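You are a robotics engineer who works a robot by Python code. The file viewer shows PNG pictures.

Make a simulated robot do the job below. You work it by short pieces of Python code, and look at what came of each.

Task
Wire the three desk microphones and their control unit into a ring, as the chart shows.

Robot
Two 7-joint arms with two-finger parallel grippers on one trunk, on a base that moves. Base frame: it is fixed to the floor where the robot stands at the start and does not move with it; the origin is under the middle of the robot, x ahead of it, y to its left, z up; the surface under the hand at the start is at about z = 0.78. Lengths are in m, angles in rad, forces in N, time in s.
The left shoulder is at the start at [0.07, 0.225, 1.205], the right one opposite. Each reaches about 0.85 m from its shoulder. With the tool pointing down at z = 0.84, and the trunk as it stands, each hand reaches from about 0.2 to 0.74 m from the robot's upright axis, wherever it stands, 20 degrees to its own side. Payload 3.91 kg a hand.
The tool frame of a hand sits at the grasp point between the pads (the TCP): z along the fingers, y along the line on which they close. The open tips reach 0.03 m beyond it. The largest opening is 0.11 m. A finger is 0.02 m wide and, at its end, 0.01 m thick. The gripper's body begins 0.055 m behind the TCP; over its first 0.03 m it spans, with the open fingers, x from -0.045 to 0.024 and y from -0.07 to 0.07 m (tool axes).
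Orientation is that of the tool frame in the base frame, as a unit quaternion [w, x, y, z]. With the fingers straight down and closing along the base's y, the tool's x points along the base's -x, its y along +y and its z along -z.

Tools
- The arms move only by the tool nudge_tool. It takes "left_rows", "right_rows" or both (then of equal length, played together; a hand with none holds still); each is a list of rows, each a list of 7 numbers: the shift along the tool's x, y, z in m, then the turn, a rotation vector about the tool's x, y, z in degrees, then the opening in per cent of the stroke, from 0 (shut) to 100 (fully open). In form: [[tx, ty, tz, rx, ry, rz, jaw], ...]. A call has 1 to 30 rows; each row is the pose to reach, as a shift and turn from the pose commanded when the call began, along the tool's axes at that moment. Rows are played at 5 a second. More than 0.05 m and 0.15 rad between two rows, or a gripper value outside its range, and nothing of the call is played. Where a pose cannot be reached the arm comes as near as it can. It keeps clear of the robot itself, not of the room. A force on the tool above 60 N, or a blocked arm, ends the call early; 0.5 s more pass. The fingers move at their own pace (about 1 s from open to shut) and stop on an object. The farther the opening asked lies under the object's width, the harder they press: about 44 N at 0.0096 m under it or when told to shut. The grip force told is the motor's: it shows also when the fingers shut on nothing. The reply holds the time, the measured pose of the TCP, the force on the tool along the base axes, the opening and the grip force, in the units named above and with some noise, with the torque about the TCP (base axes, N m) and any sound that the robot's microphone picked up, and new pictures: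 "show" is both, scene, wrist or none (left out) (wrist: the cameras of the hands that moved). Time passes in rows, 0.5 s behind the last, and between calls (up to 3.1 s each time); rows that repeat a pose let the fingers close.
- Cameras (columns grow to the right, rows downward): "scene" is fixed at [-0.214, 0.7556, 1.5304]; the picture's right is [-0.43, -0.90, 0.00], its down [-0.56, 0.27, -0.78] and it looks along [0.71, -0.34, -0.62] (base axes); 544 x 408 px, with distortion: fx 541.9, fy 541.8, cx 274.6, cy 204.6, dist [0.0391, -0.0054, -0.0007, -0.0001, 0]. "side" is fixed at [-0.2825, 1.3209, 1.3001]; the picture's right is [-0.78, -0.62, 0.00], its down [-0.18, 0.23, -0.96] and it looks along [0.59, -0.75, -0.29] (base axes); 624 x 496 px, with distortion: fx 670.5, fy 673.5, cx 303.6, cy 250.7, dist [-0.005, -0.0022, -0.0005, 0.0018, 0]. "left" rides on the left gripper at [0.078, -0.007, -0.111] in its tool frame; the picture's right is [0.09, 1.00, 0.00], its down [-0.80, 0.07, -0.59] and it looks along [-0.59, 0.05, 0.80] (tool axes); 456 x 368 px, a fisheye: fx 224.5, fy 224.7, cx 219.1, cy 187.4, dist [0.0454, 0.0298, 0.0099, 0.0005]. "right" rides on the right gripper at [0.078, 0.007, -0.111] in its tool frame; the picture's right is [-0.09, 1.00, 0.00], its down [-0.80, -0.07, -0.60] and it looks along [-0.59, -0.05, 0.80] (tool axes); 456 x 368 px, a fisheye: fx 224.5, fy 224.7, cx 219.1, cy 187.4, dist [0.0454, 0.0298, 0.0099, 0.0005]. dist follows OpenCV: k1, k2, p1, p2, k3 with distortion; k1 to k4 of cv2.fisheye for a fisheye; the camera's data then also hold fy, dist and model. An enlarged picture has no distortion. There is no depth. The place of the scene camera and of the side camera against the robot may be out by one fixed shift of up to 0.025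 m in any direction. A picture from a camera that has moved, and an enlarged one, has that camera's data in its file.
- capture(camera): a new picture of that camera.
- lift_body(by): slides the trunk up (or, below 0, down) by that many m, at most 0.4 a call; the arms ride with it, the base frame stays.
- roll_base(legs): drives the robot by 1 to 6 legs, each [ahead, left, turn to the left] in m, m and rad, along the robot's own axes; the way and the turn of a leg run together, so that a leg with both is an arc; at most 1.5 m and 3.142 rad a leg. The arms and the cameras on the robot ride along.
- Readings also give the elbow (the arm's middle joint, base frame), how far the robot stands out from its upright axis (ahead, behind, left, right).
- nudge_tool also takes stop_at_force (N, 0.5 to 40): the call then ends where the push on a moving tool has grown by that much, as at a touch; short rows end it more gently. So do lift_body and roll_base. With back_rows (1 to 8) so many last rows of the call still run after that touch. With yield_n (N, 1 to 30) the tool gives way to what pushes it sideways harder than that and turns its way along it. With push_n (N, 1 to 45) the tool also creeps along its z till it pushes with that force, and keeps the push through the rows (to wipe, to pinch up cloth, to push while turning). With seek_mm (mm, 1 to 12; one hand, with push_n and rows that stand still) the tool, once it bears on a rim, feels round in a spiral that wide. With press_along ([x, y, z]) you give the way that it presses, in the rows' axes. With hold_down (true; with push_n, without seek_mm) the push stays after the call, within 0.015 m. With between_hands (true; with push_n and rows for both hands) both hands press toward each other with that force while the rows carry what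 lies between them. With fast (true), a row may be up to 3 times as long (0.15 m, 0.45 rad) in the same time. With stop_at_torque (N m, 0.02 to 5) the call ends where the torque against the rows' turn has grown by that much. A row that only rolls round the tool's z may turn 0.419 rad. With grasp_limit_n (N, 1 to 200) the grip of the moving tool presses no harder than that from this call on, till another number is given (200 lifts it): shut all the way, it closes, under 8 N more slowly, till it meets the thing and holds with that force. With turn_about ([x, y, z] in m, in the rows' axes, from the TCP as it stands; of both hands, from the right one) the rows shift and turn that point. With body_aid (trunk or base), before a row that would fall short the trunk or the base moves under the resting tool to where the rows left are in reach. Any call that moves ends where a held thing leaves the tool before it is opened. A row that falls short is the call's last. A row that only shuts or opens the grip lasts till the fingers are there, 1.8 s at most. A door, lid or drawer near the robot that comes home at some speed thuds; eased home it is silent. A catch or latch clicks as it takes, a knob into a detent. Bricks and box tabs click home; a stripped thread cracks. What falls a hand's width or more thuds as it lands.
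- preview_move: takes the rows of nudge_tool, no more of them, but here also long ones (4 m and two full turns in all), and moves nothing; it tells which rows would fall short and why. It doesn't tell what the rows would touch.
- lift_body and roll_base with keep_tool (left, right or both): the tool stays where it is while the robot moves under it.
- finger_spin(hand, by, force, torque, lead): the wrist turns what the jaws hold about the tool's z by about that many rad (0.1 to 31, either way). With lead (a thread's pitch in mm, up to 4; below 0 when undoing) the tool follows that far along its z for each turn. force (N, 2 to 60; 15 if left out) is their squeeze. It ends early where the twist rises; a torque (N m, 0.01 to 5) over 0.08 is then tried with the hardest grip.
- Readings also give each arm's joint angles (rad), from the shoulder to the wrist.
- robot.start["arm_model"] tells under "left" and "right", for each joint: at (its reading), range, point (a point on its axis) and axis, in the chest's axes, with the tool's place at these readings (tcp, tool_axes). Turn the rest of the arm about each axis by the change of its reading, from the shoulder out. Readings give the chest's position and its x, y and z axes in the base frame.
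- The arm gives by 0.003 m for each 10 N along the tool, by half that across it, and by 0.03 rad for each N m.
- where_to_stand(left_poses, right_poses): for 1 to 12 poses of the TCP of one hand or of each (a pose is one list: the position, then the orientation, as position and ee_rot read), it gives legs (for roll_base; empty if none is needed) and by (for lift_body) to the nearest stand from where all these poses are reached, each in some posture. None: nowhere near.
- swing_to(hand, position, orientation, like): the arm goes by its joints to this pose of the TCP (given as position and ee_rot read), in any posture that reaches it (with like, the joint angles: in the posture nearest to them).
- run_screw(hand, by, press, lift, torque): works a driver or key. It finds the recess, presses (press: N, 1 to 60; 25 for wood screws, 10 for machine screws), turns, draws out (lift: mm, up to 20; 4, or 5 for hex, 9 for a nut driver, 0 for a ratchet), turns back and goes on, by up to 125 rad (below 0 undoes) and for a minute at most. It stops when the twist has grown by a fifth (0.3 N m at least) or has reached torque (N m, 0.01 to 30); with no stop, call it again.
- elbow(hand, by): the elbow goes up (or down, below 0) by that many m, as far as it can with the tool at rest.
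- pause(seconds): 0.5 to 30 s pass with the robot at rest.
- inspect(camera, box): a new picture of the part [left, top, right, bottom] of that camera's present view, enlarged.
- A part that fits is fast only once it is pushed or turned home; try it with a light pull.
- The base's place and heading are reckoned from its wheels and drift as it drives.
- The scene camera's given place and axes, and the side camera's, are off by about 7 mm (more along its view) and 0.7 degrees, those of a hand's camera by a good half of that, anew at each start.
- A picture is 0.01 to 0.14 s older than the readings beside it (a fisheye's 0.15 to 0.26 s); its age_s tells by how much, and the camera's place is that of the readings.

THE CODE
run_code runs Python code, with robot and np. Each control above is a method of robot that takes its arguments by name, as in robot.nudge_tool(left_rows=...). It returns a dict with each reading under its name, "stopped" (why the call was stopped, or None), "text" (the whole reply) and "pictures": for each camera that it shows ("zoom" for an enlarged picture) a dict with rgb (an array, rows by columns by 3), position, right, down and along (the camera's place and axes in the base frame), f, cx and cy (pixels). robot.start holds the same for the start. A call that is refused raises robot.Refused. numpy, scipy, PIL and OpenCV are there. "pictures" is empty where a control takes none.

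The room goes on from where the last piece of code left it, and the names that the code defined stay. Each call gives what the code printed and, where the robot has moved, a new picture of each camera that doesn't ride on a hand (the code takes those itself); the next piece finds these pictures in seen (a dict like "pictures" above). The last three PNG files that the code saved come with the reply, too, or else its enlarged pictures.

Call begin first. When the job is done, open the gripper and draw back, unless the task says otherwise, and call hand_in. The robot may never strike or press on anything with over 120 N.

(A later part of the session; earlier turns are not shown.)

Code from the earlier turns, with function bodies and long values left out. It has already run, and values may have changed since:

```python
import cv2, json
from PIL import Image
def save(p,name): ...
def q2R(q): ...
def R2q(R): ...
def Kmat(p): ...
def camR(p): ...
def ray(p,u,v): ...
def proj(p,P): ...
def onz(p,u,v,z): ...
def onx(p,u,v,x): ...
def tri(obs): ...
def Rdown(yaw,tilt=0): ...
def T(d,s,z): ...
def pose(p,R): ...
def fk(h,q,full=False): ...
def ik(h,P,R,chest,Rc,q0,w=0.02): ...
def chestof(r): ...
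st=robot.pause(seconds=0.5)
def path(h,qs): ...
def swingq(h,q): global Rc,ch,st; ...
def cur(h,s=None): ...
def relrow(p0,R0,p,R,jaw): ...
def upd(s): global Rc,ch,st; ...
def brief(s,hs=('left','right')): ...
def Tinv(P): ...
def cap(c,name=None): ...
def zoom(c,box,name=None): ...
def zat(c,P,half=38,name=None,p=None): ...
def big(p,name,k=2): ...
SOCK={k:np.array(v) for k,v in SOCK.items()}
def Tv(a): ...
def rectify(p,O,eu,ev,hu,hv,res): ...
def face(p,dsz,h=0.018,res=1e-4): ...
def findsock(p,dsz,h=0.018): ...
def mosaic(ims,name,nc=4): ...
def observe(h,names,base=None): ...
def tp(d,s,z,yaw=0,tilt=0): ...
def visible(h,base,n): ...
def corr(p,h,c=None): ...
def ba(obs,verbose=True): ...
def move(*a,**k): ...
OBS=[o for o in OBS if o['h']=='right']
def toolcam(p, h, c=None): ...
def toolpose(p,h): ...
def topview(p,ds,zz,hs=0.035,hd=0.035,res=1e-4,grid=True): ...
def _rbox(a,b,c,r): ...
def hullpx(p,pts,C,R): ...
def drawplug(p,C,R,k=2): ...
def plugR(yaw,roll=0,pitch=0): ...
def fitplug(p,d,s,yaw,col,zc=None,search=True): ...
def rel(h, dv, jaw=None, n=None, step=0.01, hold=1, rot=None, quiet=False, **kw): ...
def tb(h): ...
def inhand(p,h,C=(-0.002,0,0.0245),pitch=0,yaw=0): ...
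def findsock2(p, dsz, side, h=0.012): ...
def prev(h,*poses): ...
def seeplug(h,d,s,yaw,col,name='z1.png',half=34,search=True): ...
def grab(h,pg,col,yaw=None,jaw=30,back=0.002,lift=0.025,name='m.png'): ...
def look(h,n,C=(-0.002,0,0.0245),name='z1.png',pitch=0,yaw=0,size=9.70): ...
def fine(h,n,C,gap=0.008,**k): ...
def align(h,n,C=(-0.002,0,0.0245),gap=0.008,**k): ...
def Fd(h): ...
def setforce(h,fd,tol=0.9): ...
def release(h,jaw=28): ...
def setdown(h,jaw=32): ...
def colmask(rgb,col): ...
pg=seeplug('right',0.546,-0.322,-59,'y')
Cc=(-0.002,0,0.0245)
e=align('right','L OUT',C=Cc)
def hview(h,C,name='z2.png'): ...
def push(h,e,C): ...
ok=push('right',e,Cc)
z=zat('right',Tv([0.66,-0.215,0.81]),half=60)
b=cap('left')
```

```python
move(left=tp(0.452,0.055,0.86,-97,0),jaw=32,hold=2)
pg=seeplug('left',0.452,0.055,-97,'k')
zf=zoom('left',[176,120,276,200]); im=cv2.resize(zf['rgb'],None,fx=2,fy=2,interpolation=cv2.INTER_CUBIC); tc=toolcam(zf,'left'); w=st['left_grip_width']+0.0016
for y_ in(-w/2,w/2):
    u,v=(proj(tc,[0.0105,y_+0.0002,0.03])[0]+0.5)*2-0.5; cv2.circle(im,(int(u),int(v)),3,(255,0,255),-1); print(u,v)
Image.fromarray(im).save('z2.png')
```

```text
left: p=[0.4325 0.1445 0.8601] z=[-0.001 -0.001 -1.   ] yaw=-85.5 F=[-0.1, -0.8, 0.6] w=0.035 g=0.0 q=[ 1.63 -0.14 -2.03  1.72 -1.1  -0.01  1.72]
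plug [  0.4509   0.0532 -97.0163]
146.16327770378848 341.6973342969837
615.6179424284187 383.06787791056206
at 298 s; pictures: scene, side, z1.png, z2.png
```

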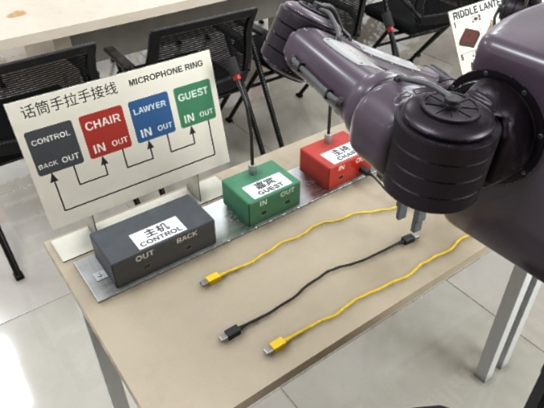

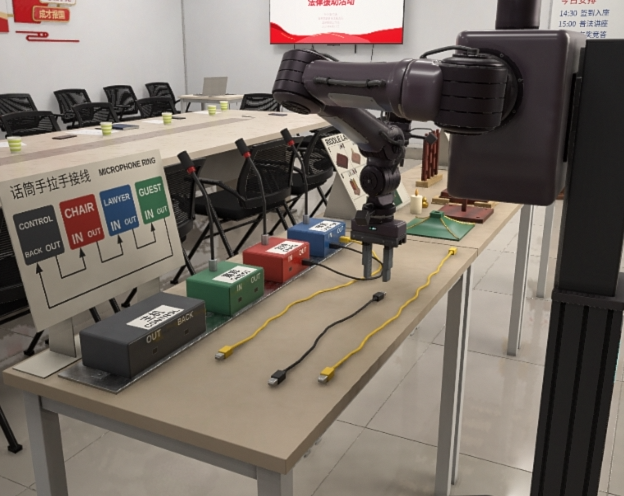

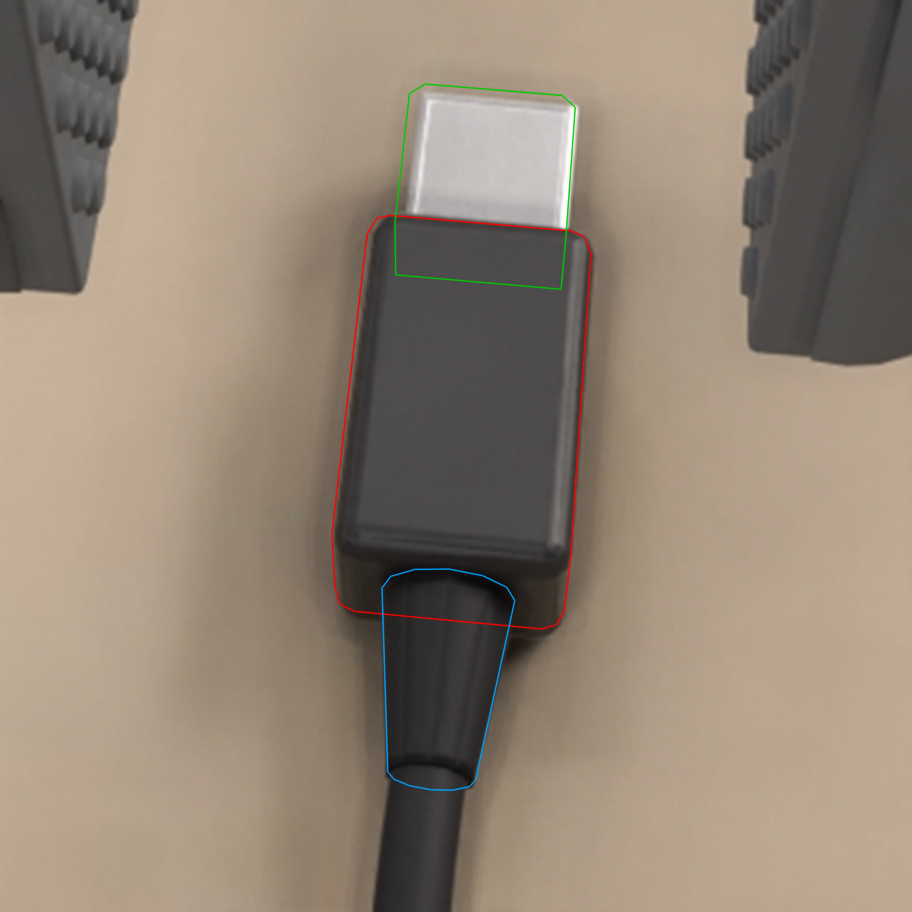

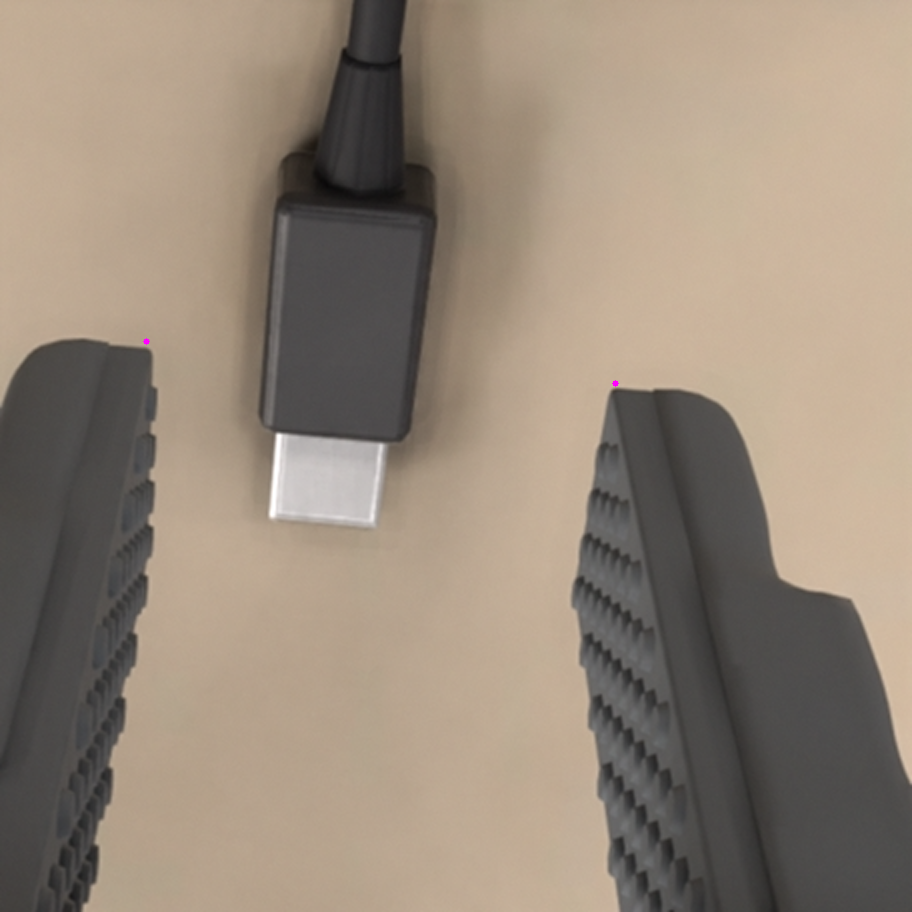

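```python
z=grab('left',pg,'k')
move(left=tp(0.55,0.10,0.845,-55,0),step=0.012,astep=0.08)
move(left=tp(0.615,0.1933,0.838,0,0),step=0.012,astep=0.08)
Cc=(-0.002,0,0.0245)
e=align('left','G OUT',C=Cc)
```

```text
left dsz [0.4516 0.0551 0.8107] ypr [-97.   -0.1   0.1] F [0.  0.5 0. ] M [ 0.05  0.02 -0.02] w 0.0328 g 0.0 stopped in row 10 (left hand): the force on the tool changed by as much as was asked 
plug [  0.4502   0.0524 -97.5371] corr [-0.0013 -0.0035]
left dsz [0.4488 0.0529 0.8372] ypr [-97.   0.   0.] F [ 0.8  1.  -0.4] M [-0.02  0.    0.03] w 0.0147 g 43.9  
left: p=[0.5189 0.207  0.8434] z=[-0.002  0.001 -1.   ] yaw=-43.8 F=[-0.3, 0.4, -0.6] w=0.0147 g=43.7 q=[ 1.51  0.05 -1.96  1.5  -1.18 -0.04  2.07]
left: p=[0.5654 0.3126 0.8388] z=[-0.002 -0.    -1.   ] yaw=11.5 F=[0.1, 0.8, -0.3] w=0.0147 g=43.7 q=[ 1.42  0.3  -1.83  1.41 -1.24 -0.1   2.69]
left dsz [0.6413 0.191  0.8349] ypr [ 0.  -0.2 -0.1] F [ 0.1  0.2 -0.4] M [-0.04  0.02 -0.01] w 0.0147 g 43.7  
tip [0.6683 0.1925 0.8109] | sock [0.6754 0.1944 0.8086] [23.34  9.91] diff mm [ 7.1  1.9 -2.3] (plane only [ 9.5  2.  -5.2] )
tip [0.6678 0.1933 0.8086] | sock [0.6745 0.1931 0.8096] [40.24  9.98] diff mm [ 6.8 -0.1  1. ] (plane only [10.   0.  -2.9] )
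tip [0.6662 0.1935 0.8091] | sock [0.674  0.1932 0.8106] [45.53 10.03] diff mm [ 7.8 -0.3  1.5] (plane only [11.6 -0.1 -3. ] )
tip [0.6651 0.1919 0.8099] | sock [0.6741 0.1921 0.8086] [44.22 10.01] diff mm [ 9.   0.2 -1.3] (plane only [12.6  0.4 -5.6] )
at 317 s; pictures: scene, side, m.png, z1.png
```

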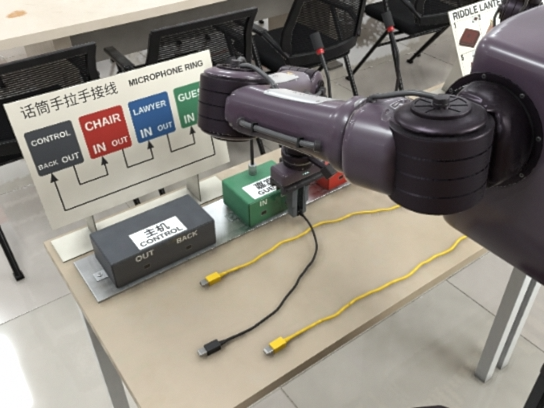

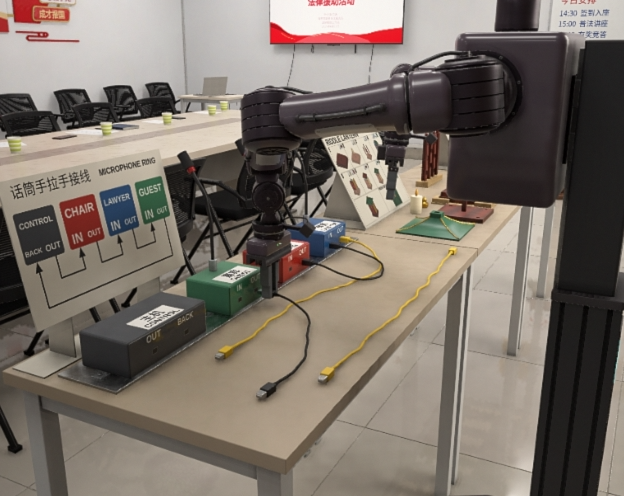

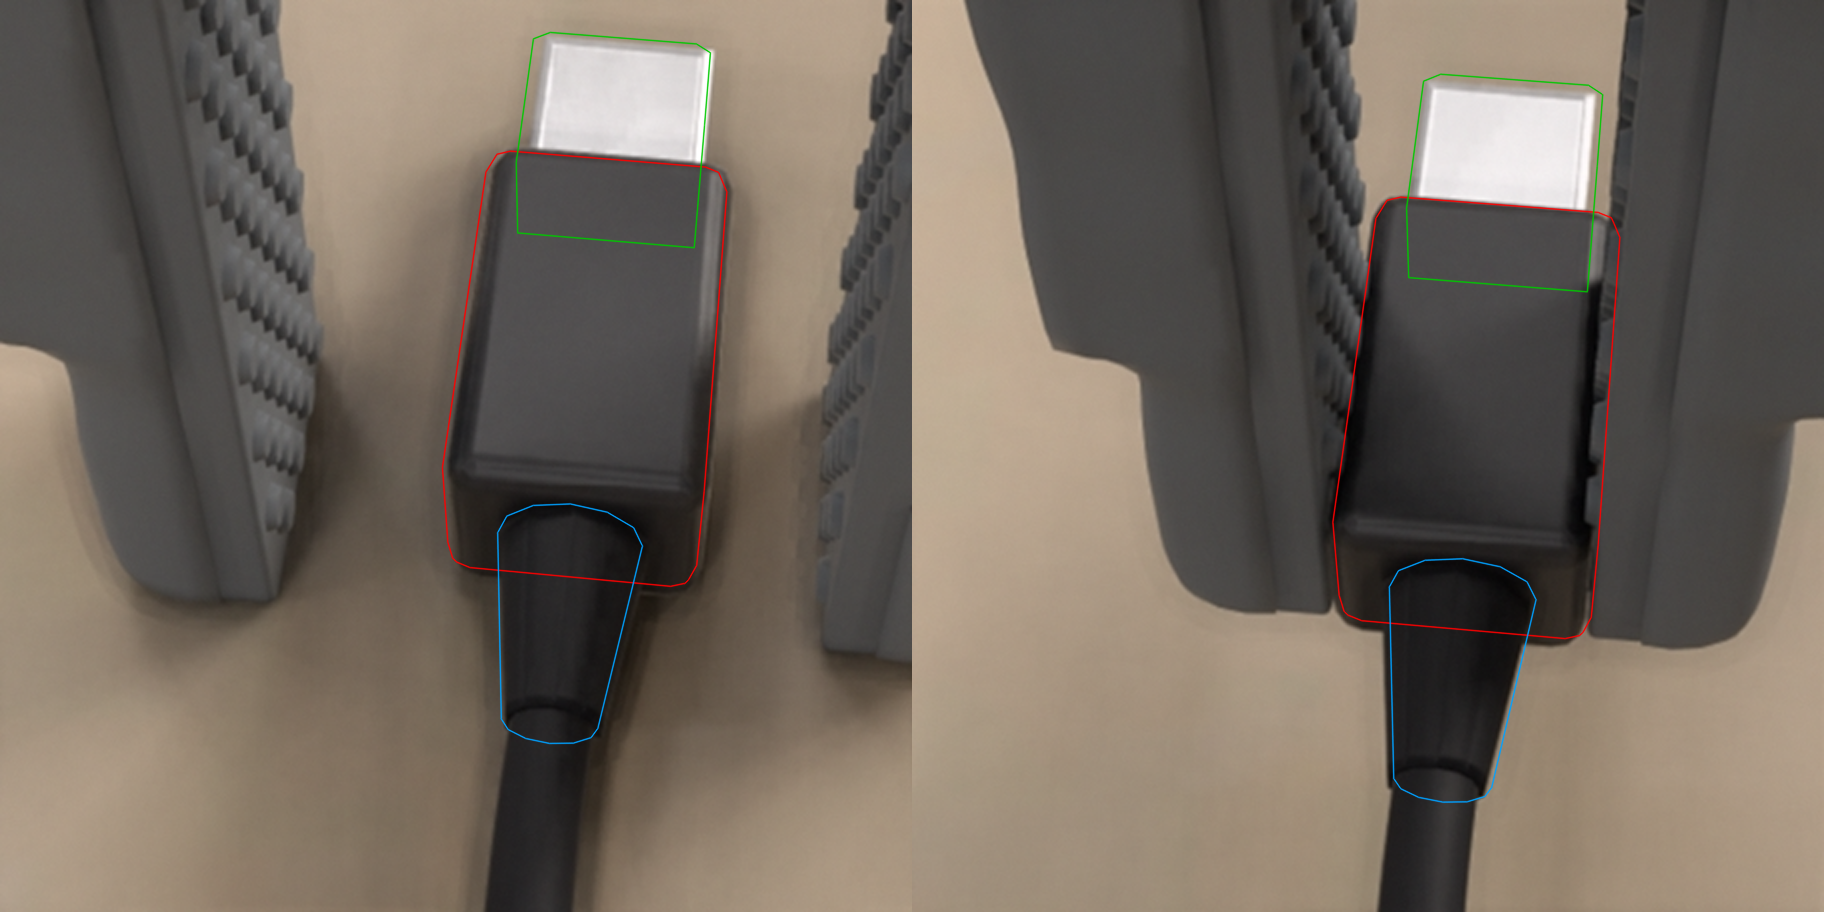

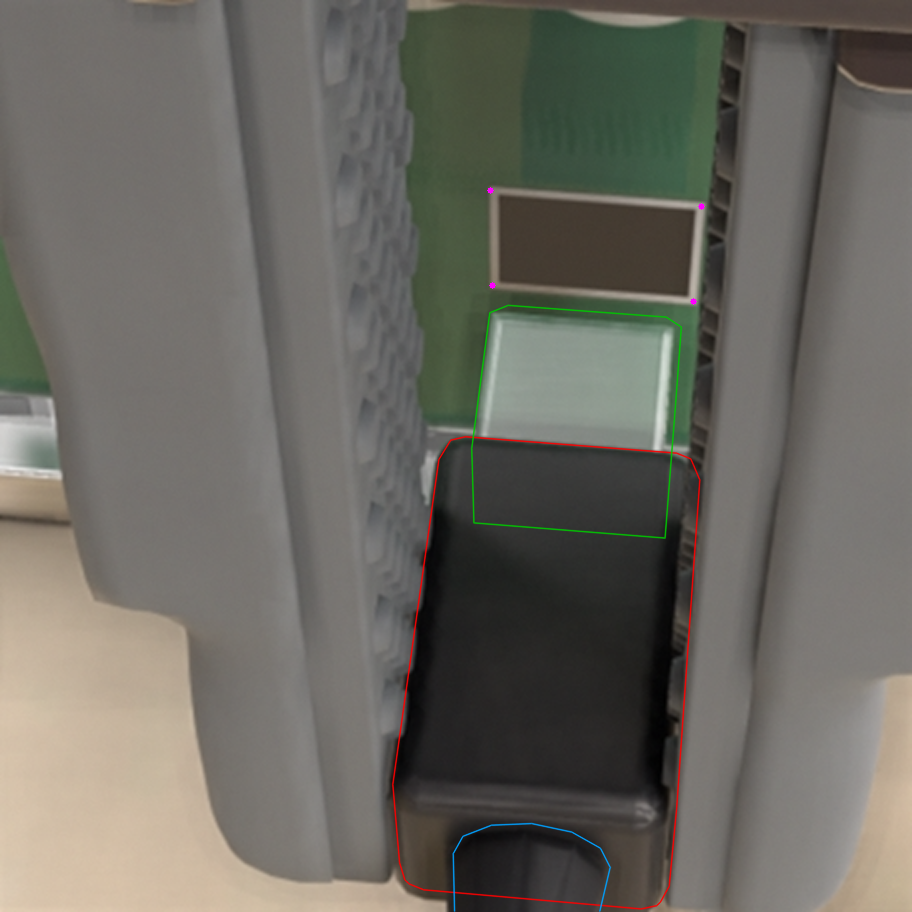

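```python
SOCK['G OUT'][[0,2]]=[0.6745,0.8095]; SOCK['G IN'][[0,2]]=[0.6745,0.8095]; SOCK['C BACK'][2]=0.8095
e,z=look('left','G OUT',Cc); P,info,vis=findsock(corr(z,'left'),SOCK['G OUT'],h=0.012); print(P,info)
for o in OBS:
    P,info,vis=findsock(corr(o['z'],o['h']),SOCK[o['n']]); o['ratio']=info[1]/info[2]
print('w/h',np.median([o['ratio'] for o in OBS if o['h']=='left']),np.median([o['ratio'] for o in OBS if o['h']=='right']))
```

```text
tip [0.6671 0.1943 0.81  ] | sock [0.6749 0.1937 0.8102] [44.63  9.67] diff mm [ 7.8 -0.6  0.1] (plane only [ 7.4 -0.6  0.6] )
[0.6745 0.1939 0.8106] (63.32550811767578, np.float64(13.260532937210149), np.float64(9.677645694305989))
w/h 1.3842943591619994 1.3973728944243105
at 317 s; pictures: z1.png
```

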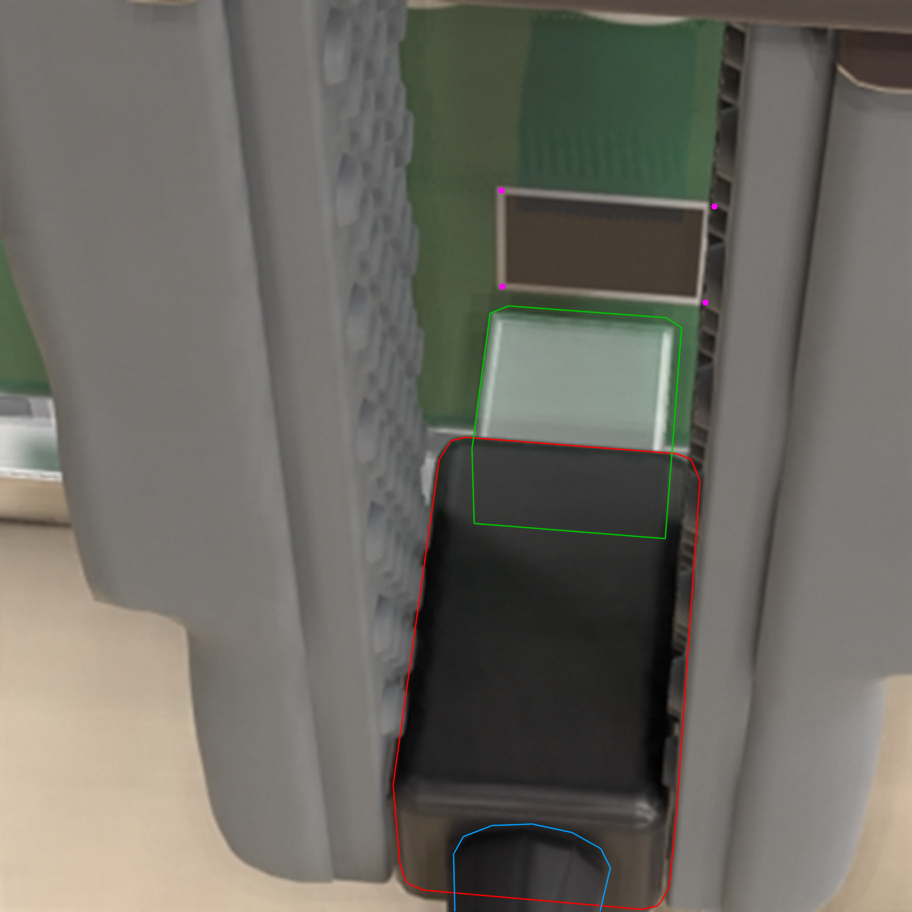

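```python
rel('left',[0,-0.0006,0],hold=2)
ok=push('left',e,Cc); print(ok)
```

```text
left dsz [0.6402 0.1924 0.8327] ypr [ 0.  -0.2 -0.1] F [ 0.5  0.6 -0.6] M [-0.02 -0.03  0.01] w 0.0147 g 44.2  
left dsz [0.6492 0.1929 0.8363] ypr [ 0.  -0.1 -0.1] F [-0.4  0.3  2.6] M [-0.   -0.06  0.  ] w 0.0147 g 43.9 stopped in row 13 (left hand): the force on the tool changed by as much as was asked 
depth mm 1.1638640362062747
False
at 321 s; pictures: scene, side, z2.png
```

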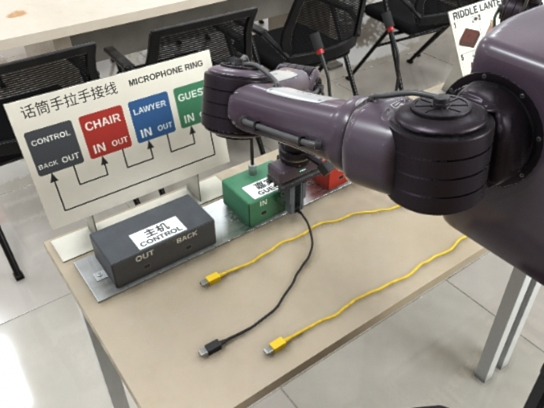

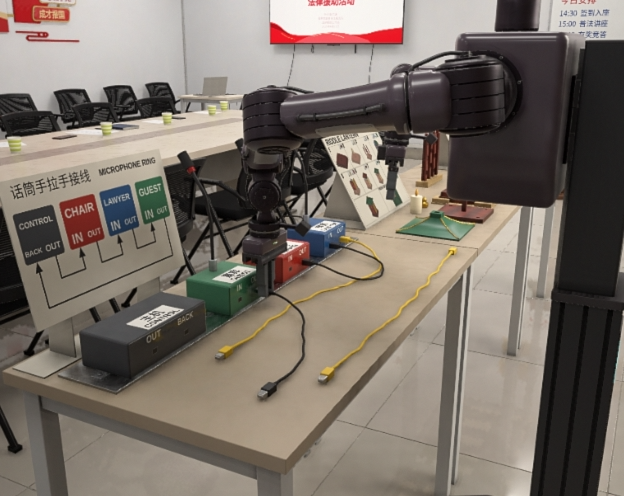

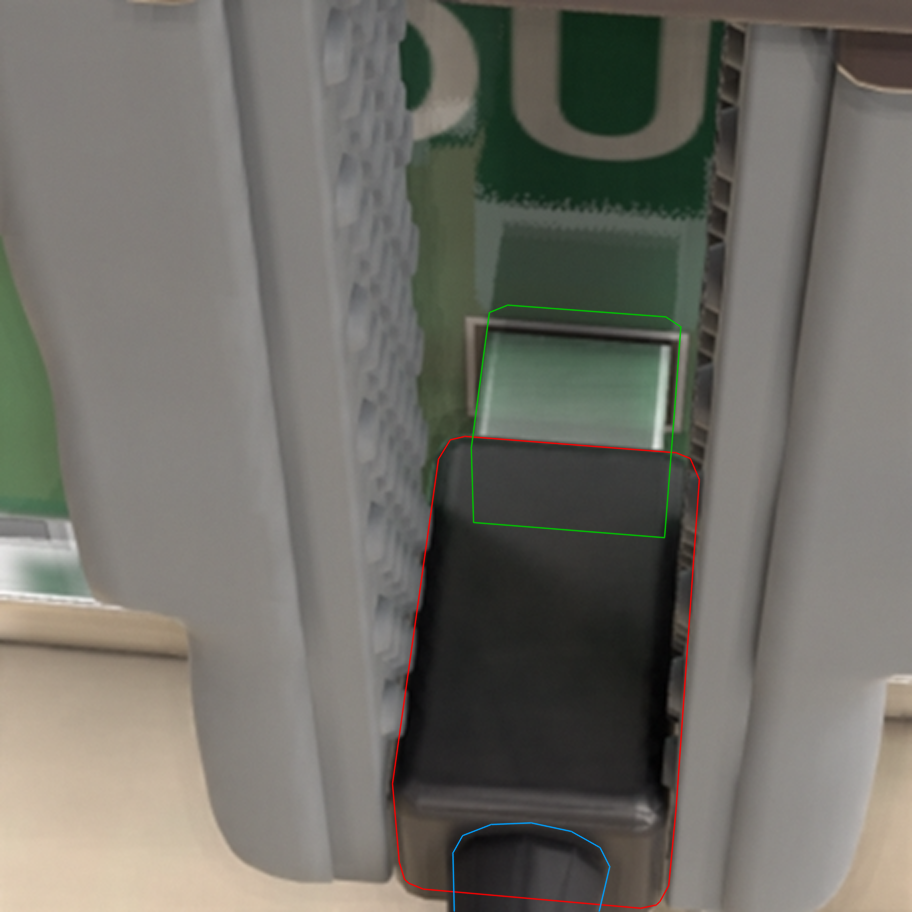

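```python
rel('left',[0,0,0.0008],hold=3)
d0=Tinv(cur('left')[0])[0]
rel('left',[0.017,0,0],step=0.001,stop_at_force=17); print(Tinv(cur('left')[0])[0]-d0)
hview('left',Cc)
```

```text
left dsz [0.6491 0.1929 0.8362] ypr [ 0.  -0.1 -0.1] F [ 0.8 -0.4  2.9] M [-0.04 -0.11  0.  ] w 0.0147 g 44.4  
left dsz [0.6597 0.1924 0.8363] ypr [-0.1  0.8 -0. ] F [-12.7   0.6   6. ] M [ 0.01  0.22 -0.01] w 0.0147 g 44.0  ['heard: snap']
0.010608569996605088
at 326 s; pictures: scene, side, z2.png
```

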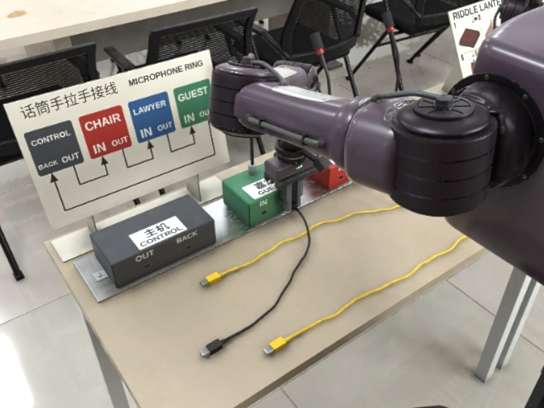

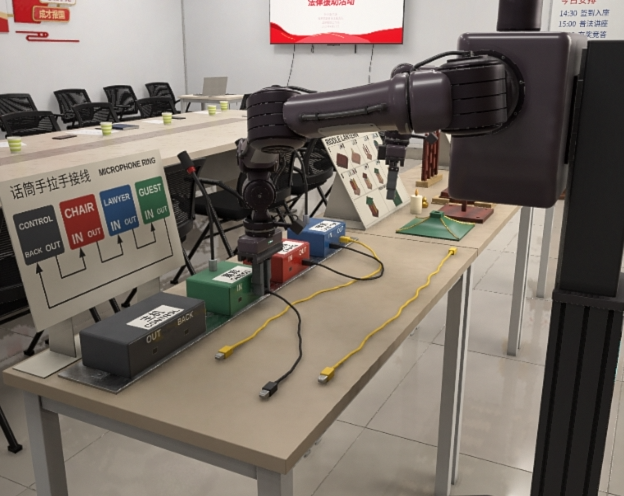

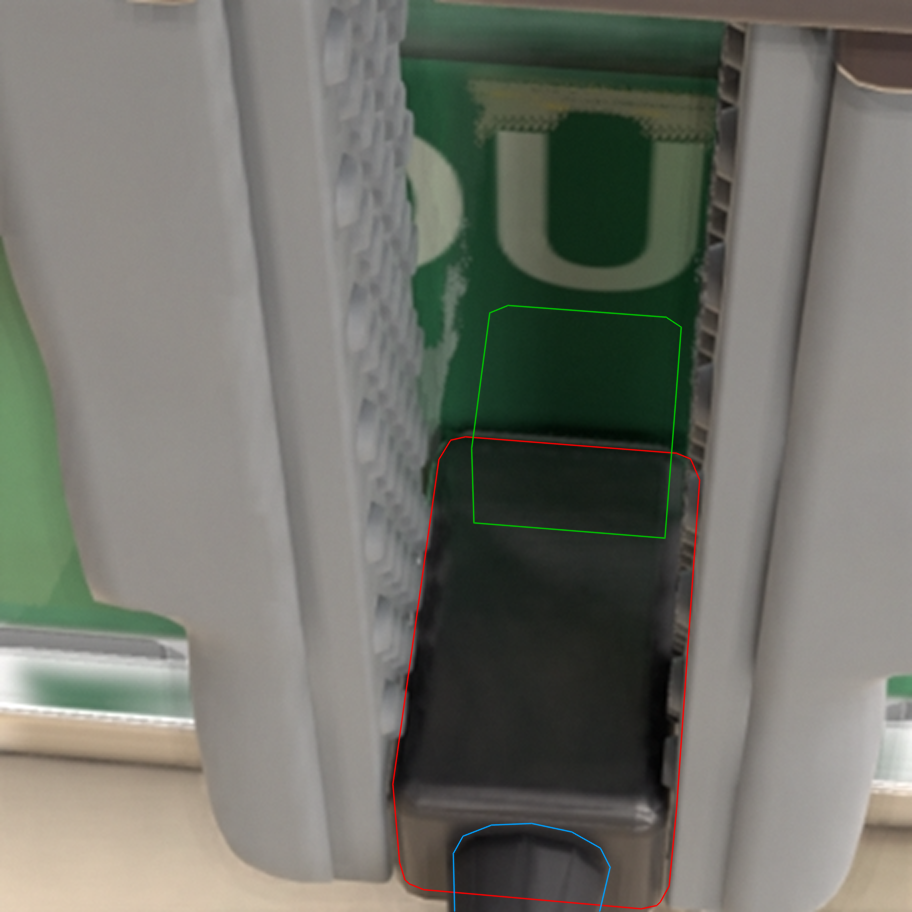

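```python
release('left')
z=zat('left',Tv([0.66,0.193,0.81]),half=40); big(z['rgb'][::-1,::-1],'z2.png')
move(left=tp(0.58,0.38,0.95,-40,0),jaw=100)
b=cap('left'); Image.fromarray(topview(corr(b,'left'),(0.52,0.35),0.787,hs=0.35,hd=0.2,res=7e-4)).save('t.png')
prev('left',tp(0.6,0.44,0.86,-90,0),tp(0.6,0.44,0.811,-90,0),tp(0.575,0.385,0.82,-170,0))
move(left=tp(0.595,0.44,0.87,-90,0),jaw=32,hold=2)
pg=seeplug('left',0.595,0.44,90,'y')
```

```text
left dsz [0.6592 0.1924 0.8359] ypr [ 0.  -0.2 -0. ] F [-0.4 -0.   5.7] M [ 0.01 -0.06 -0.01] w 0.0147 g 44.8  
left dsz [0.6597 0.1925 0.8351] ypr [-0.1 -0.1 -0. ] F [ 2.7 -0.7  2.5] M [-0.04 -0.06 -0.03] w 0.0147 g 44.1  
moved under pull mm 0.5297671550794636
left dsz [0.6598 0.1925 0.8352] ypr [ 0.  -0.1 -0.1] F [-1.  -2.   2.9] M [ 0.03 -0.08 -0.04] w 0.0147 g 43.7  
left dsz [0.6566 0.191  0.8847] ypr [0. 0. 0.] F [ 0.1 -0.6  0. ] M [-0.01 -0.01  0.02] w 0.0307 g 0.0  
left: p=[0.4953 0.4897 0.9498] z=[ 0.006 -0.001 -1.   ] yaw=-28.5 F=[0.4, -0.2, 0.9] w=0.1098 g=0.1 q=[ 1.89  0.89 -2.07  1.92 -1.27  0.1   1.86]
every row is in reach
left: p=[0.492  0.5492 0.8708] z=[ 0.004  0.005 -1.   ] yaw=-78.6 F=[0.9, -0.1, -0.8] w=0.0356 g=0.1 q=[ 1.78  0.94 -2.22  1.76 -1.08  0.03  0.79]
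plug [ 0.5953  0.4338 89.2559]
at 346 s; pictures: scene, side, z2.png, t.png, z1.png
```

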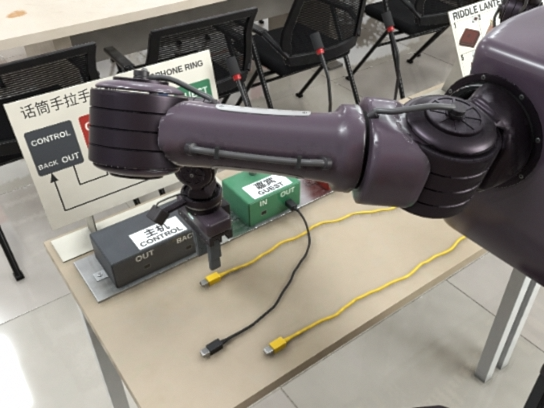

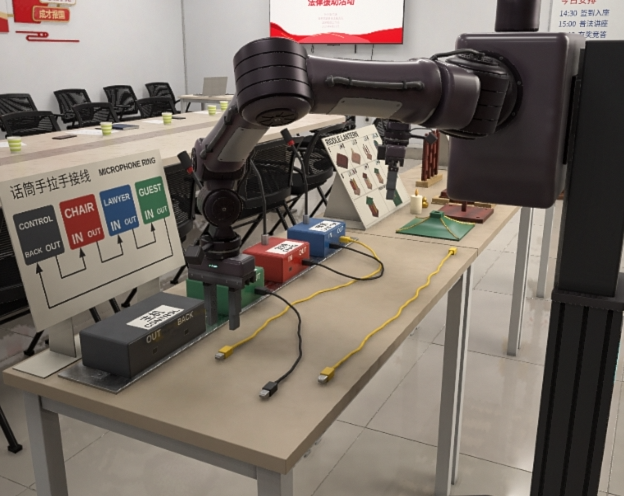

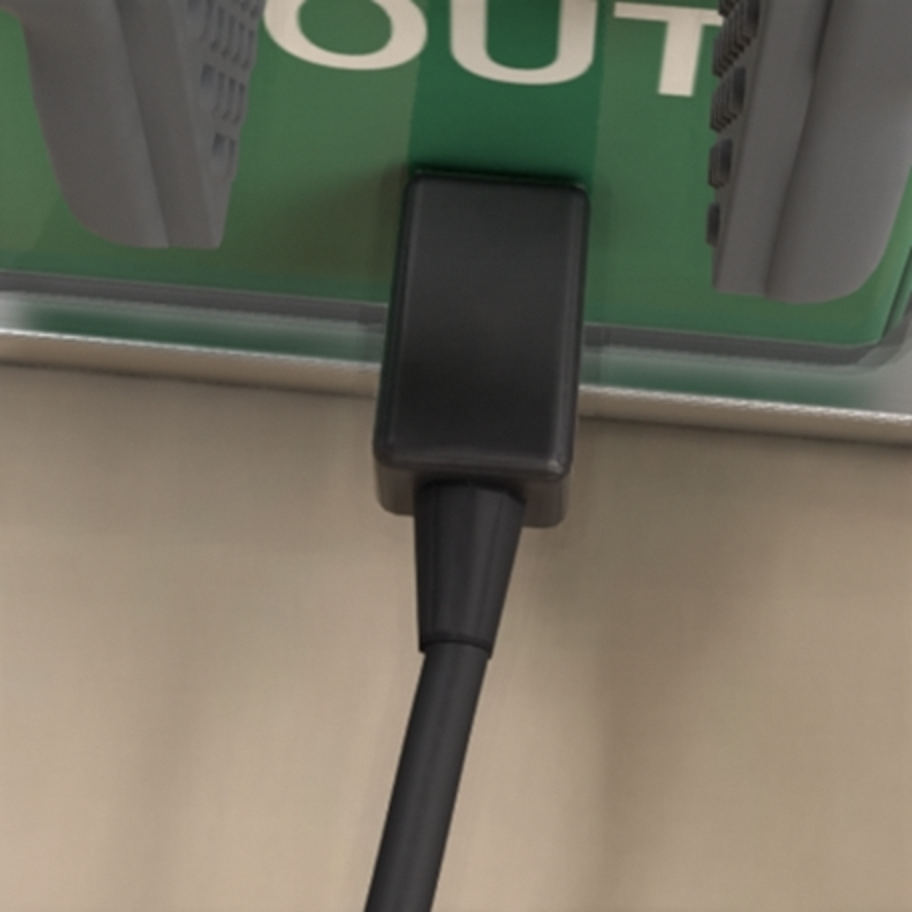

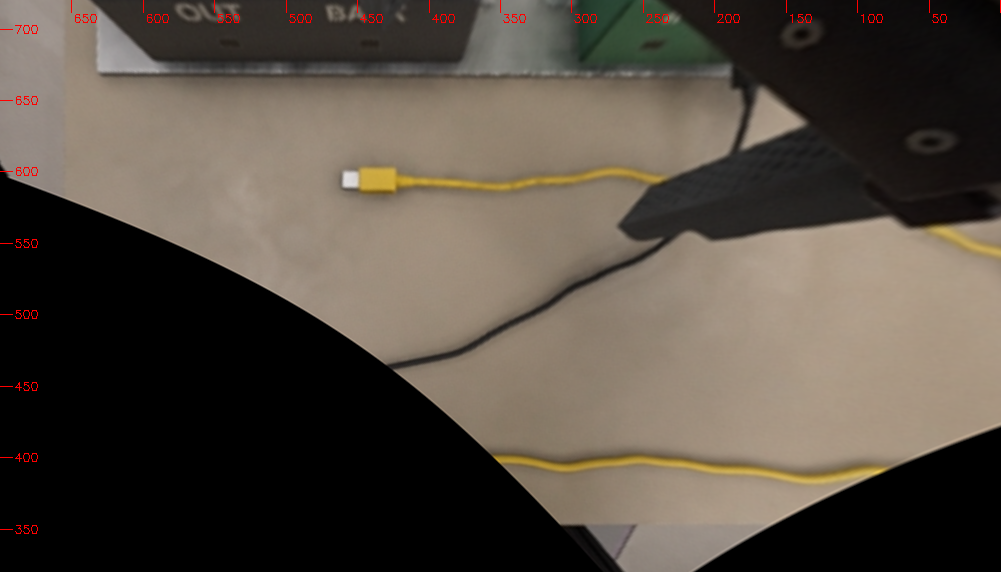

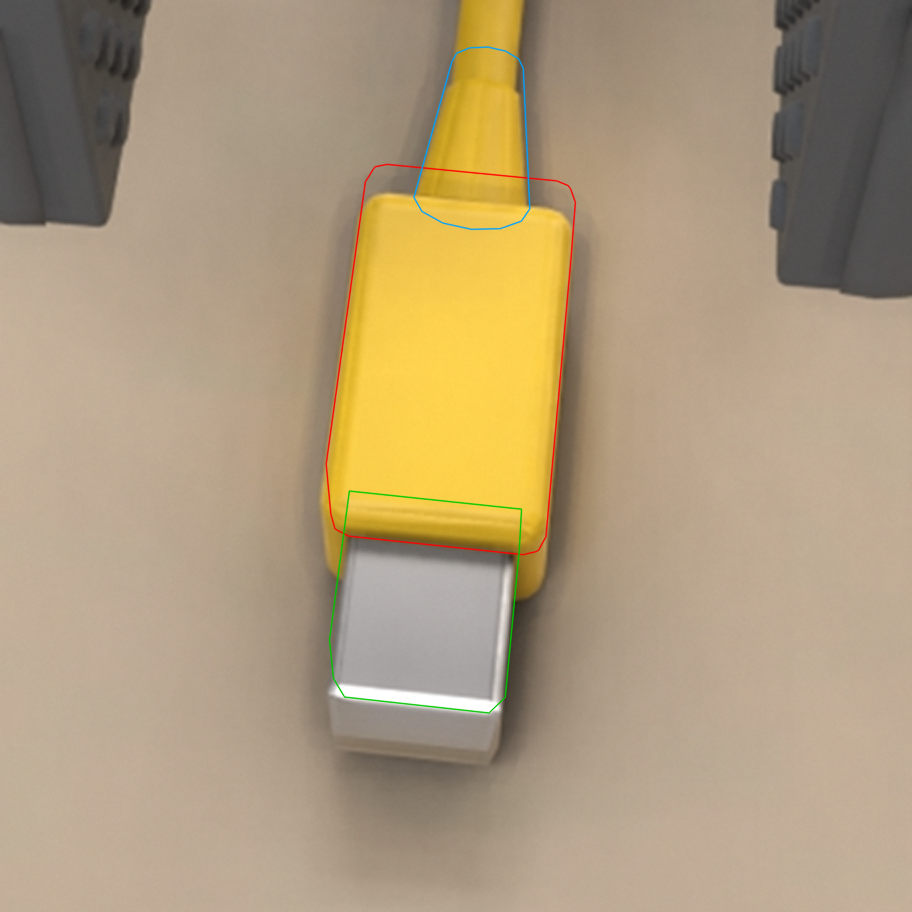

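```python
z=grab('left',pg,'y',yaw=-90.5,back=-0.003,lift=0.012)
move(left=tp(0.58,0.40,0.824,-145,0),step=0.012,astep=0.07)
move(left=tp(0.57,0.355,0.824,-190,0),step=0.012,astep=0.07)
setdown('left',jaw=45)
b=cap('left'); Image.fromarray(topview(corr(b,'left'),(0.53,0.35),0.787,hs=0.2,hd=0.15,res=4e-4)).save('t.png')
```

```text
left dsz [0.594  0.4363 0.8103] ypr [-90.6   0.    0. ] F [-1.2 -0.3  2.3] M [ 0.01  0.03 -0.02] w 0.0335 g 0.2 stopped in row 12 (left hand): the force on the tool changed by as much as was asked 
plug [ 0.5954  0.4326 89.5691] corr [-0.0006 -0.0014]
left dsz [0.5933 0.4339 0.8235] ypr [-90.6   0.1  -0.1] F [-0.2  0.  -0.1] M [0. 0. 0.] w 0.0147 g 44.1  
left: p=[0.4906 0.5076 0.823 ] z=[ 0.008 -0.003 -1.   ] yaw=-133.3 F=[0.5, -0.1, 0.2] w=0.0147 g=43.5 q=[ 1.63  0.86 -2.16  1.75 -1.02 -0.06 -0.09]
left: p=[0.4867 0.4611 0.8243] z=[-0.006  0.006 -1.   ] yaw=-178.5 F=[1.1, 0.9, -0.6] w=0.0147 g=43.9 q=[ 1.63  0.76 -2.16  1.81 -1.04 -0.08 -0.73]
left dsz [0.5687 0.3561 0.8127] ypr [170.1  -0.3  -0.3] F [ 0.3  0.1 -0.2] M [-0.02  0.02  0.05] w 0.0147 g 43.9 stopped in row 6 (left hand): the force on the tool changed by as much as was asked 
left dsz [0.5685 0.3554 0.871 ] ypr [170.    0.1   0. ] F [-0.9  0.6  0.6] M [0.04 0.02 0.02] w 0.0496 g 0.1
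at 366 s; pictures: scene, side, m.png, t.png
```

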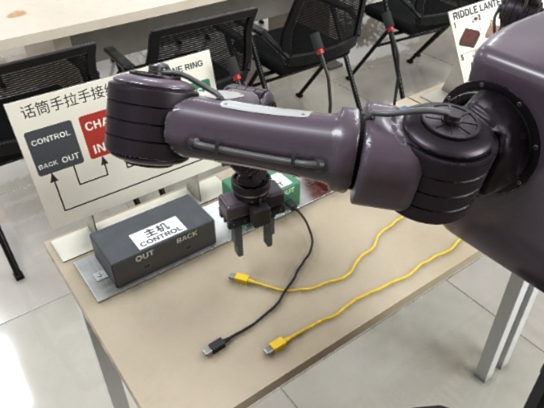

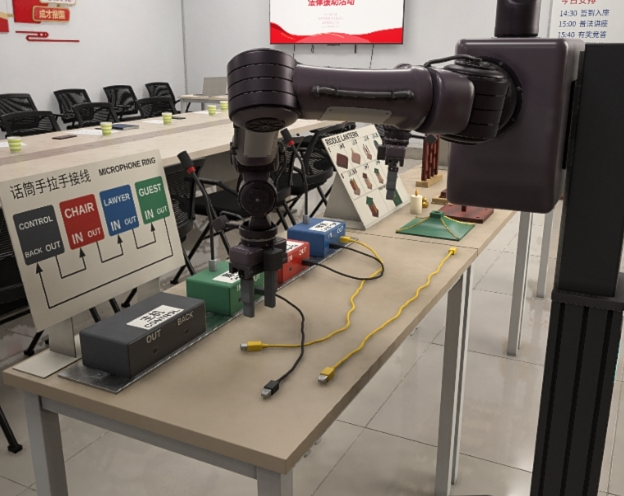

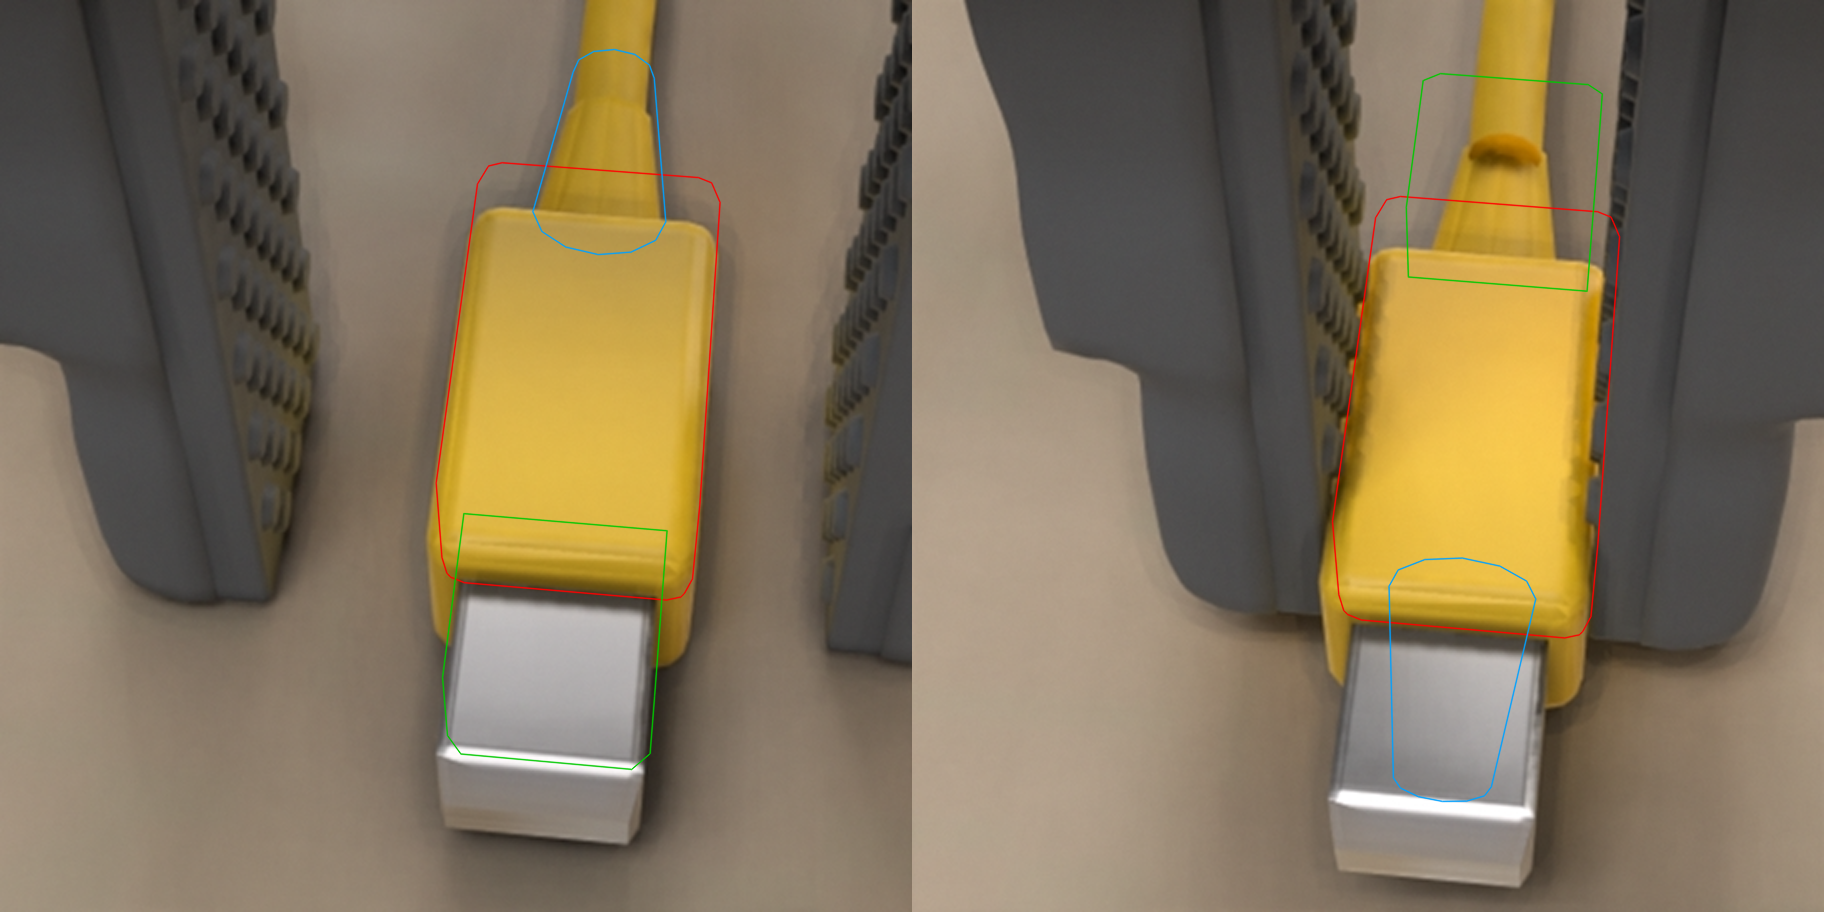

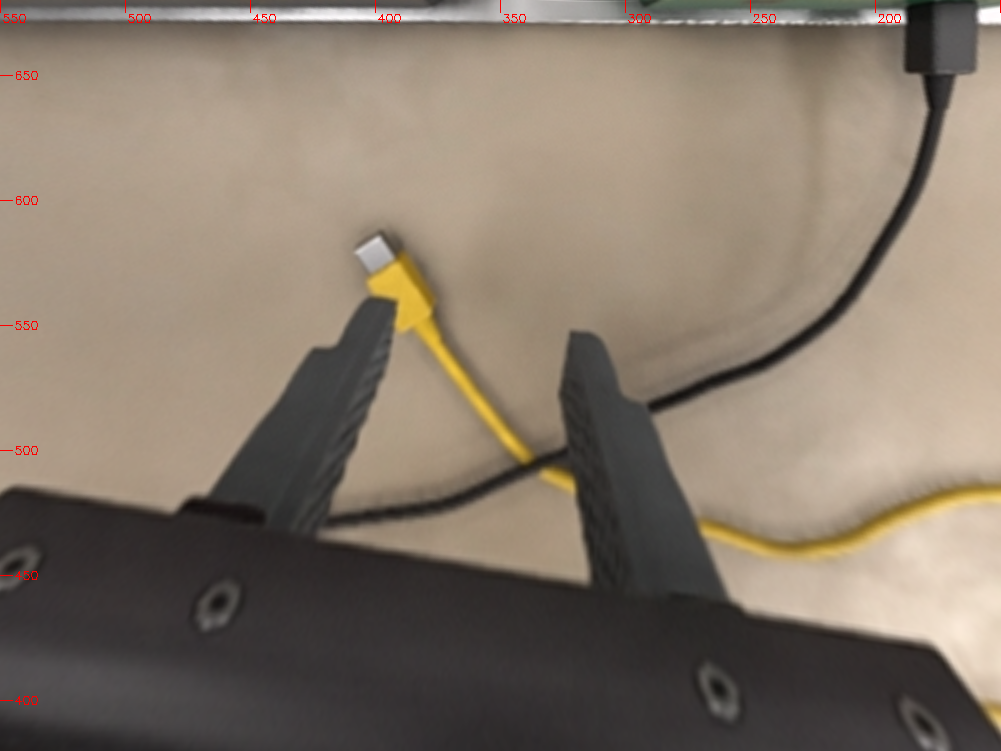

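```python
move(left=tp(0.565,0.38,0.87,-80,0),astep=0.14,jaw=32)
prev('left',tp(0.563,0.39,0.86,33,0),tp(0.563,0.39,0.811,33,0))
move(left=tp(0.563,0.39,0.86,28,0),astep=0.14,hold=2)
pg=seeplug('left',0.563,0.39,32,'y')
```

```text
left: p=[0.4782 0.4847 0.8704] z=[-0.002  0.004 -1.   ] yaw=-68.8 F=[-0.3, -0.6, 0.6] w=0.0348 g=0.1 q=[ 1.56  0.93 -1.9   1.88 -1.26 -0.11  1.1 ]
every row is in reach
left: p=[0.4765 0.4945 0.8615] z=[-0.001 -0.003 -1.   ] yaw=39.7 F=[-0.1, -0.5, 0.1] w=0.0348 g=0.1 q=[ 1.44  0.97 -1.77  1.86 -1.3  -0.15  2.94]
plug [ 0.5607  0.3902 33.7441]
at 373 s; pictures: scene, side, z1.png
```

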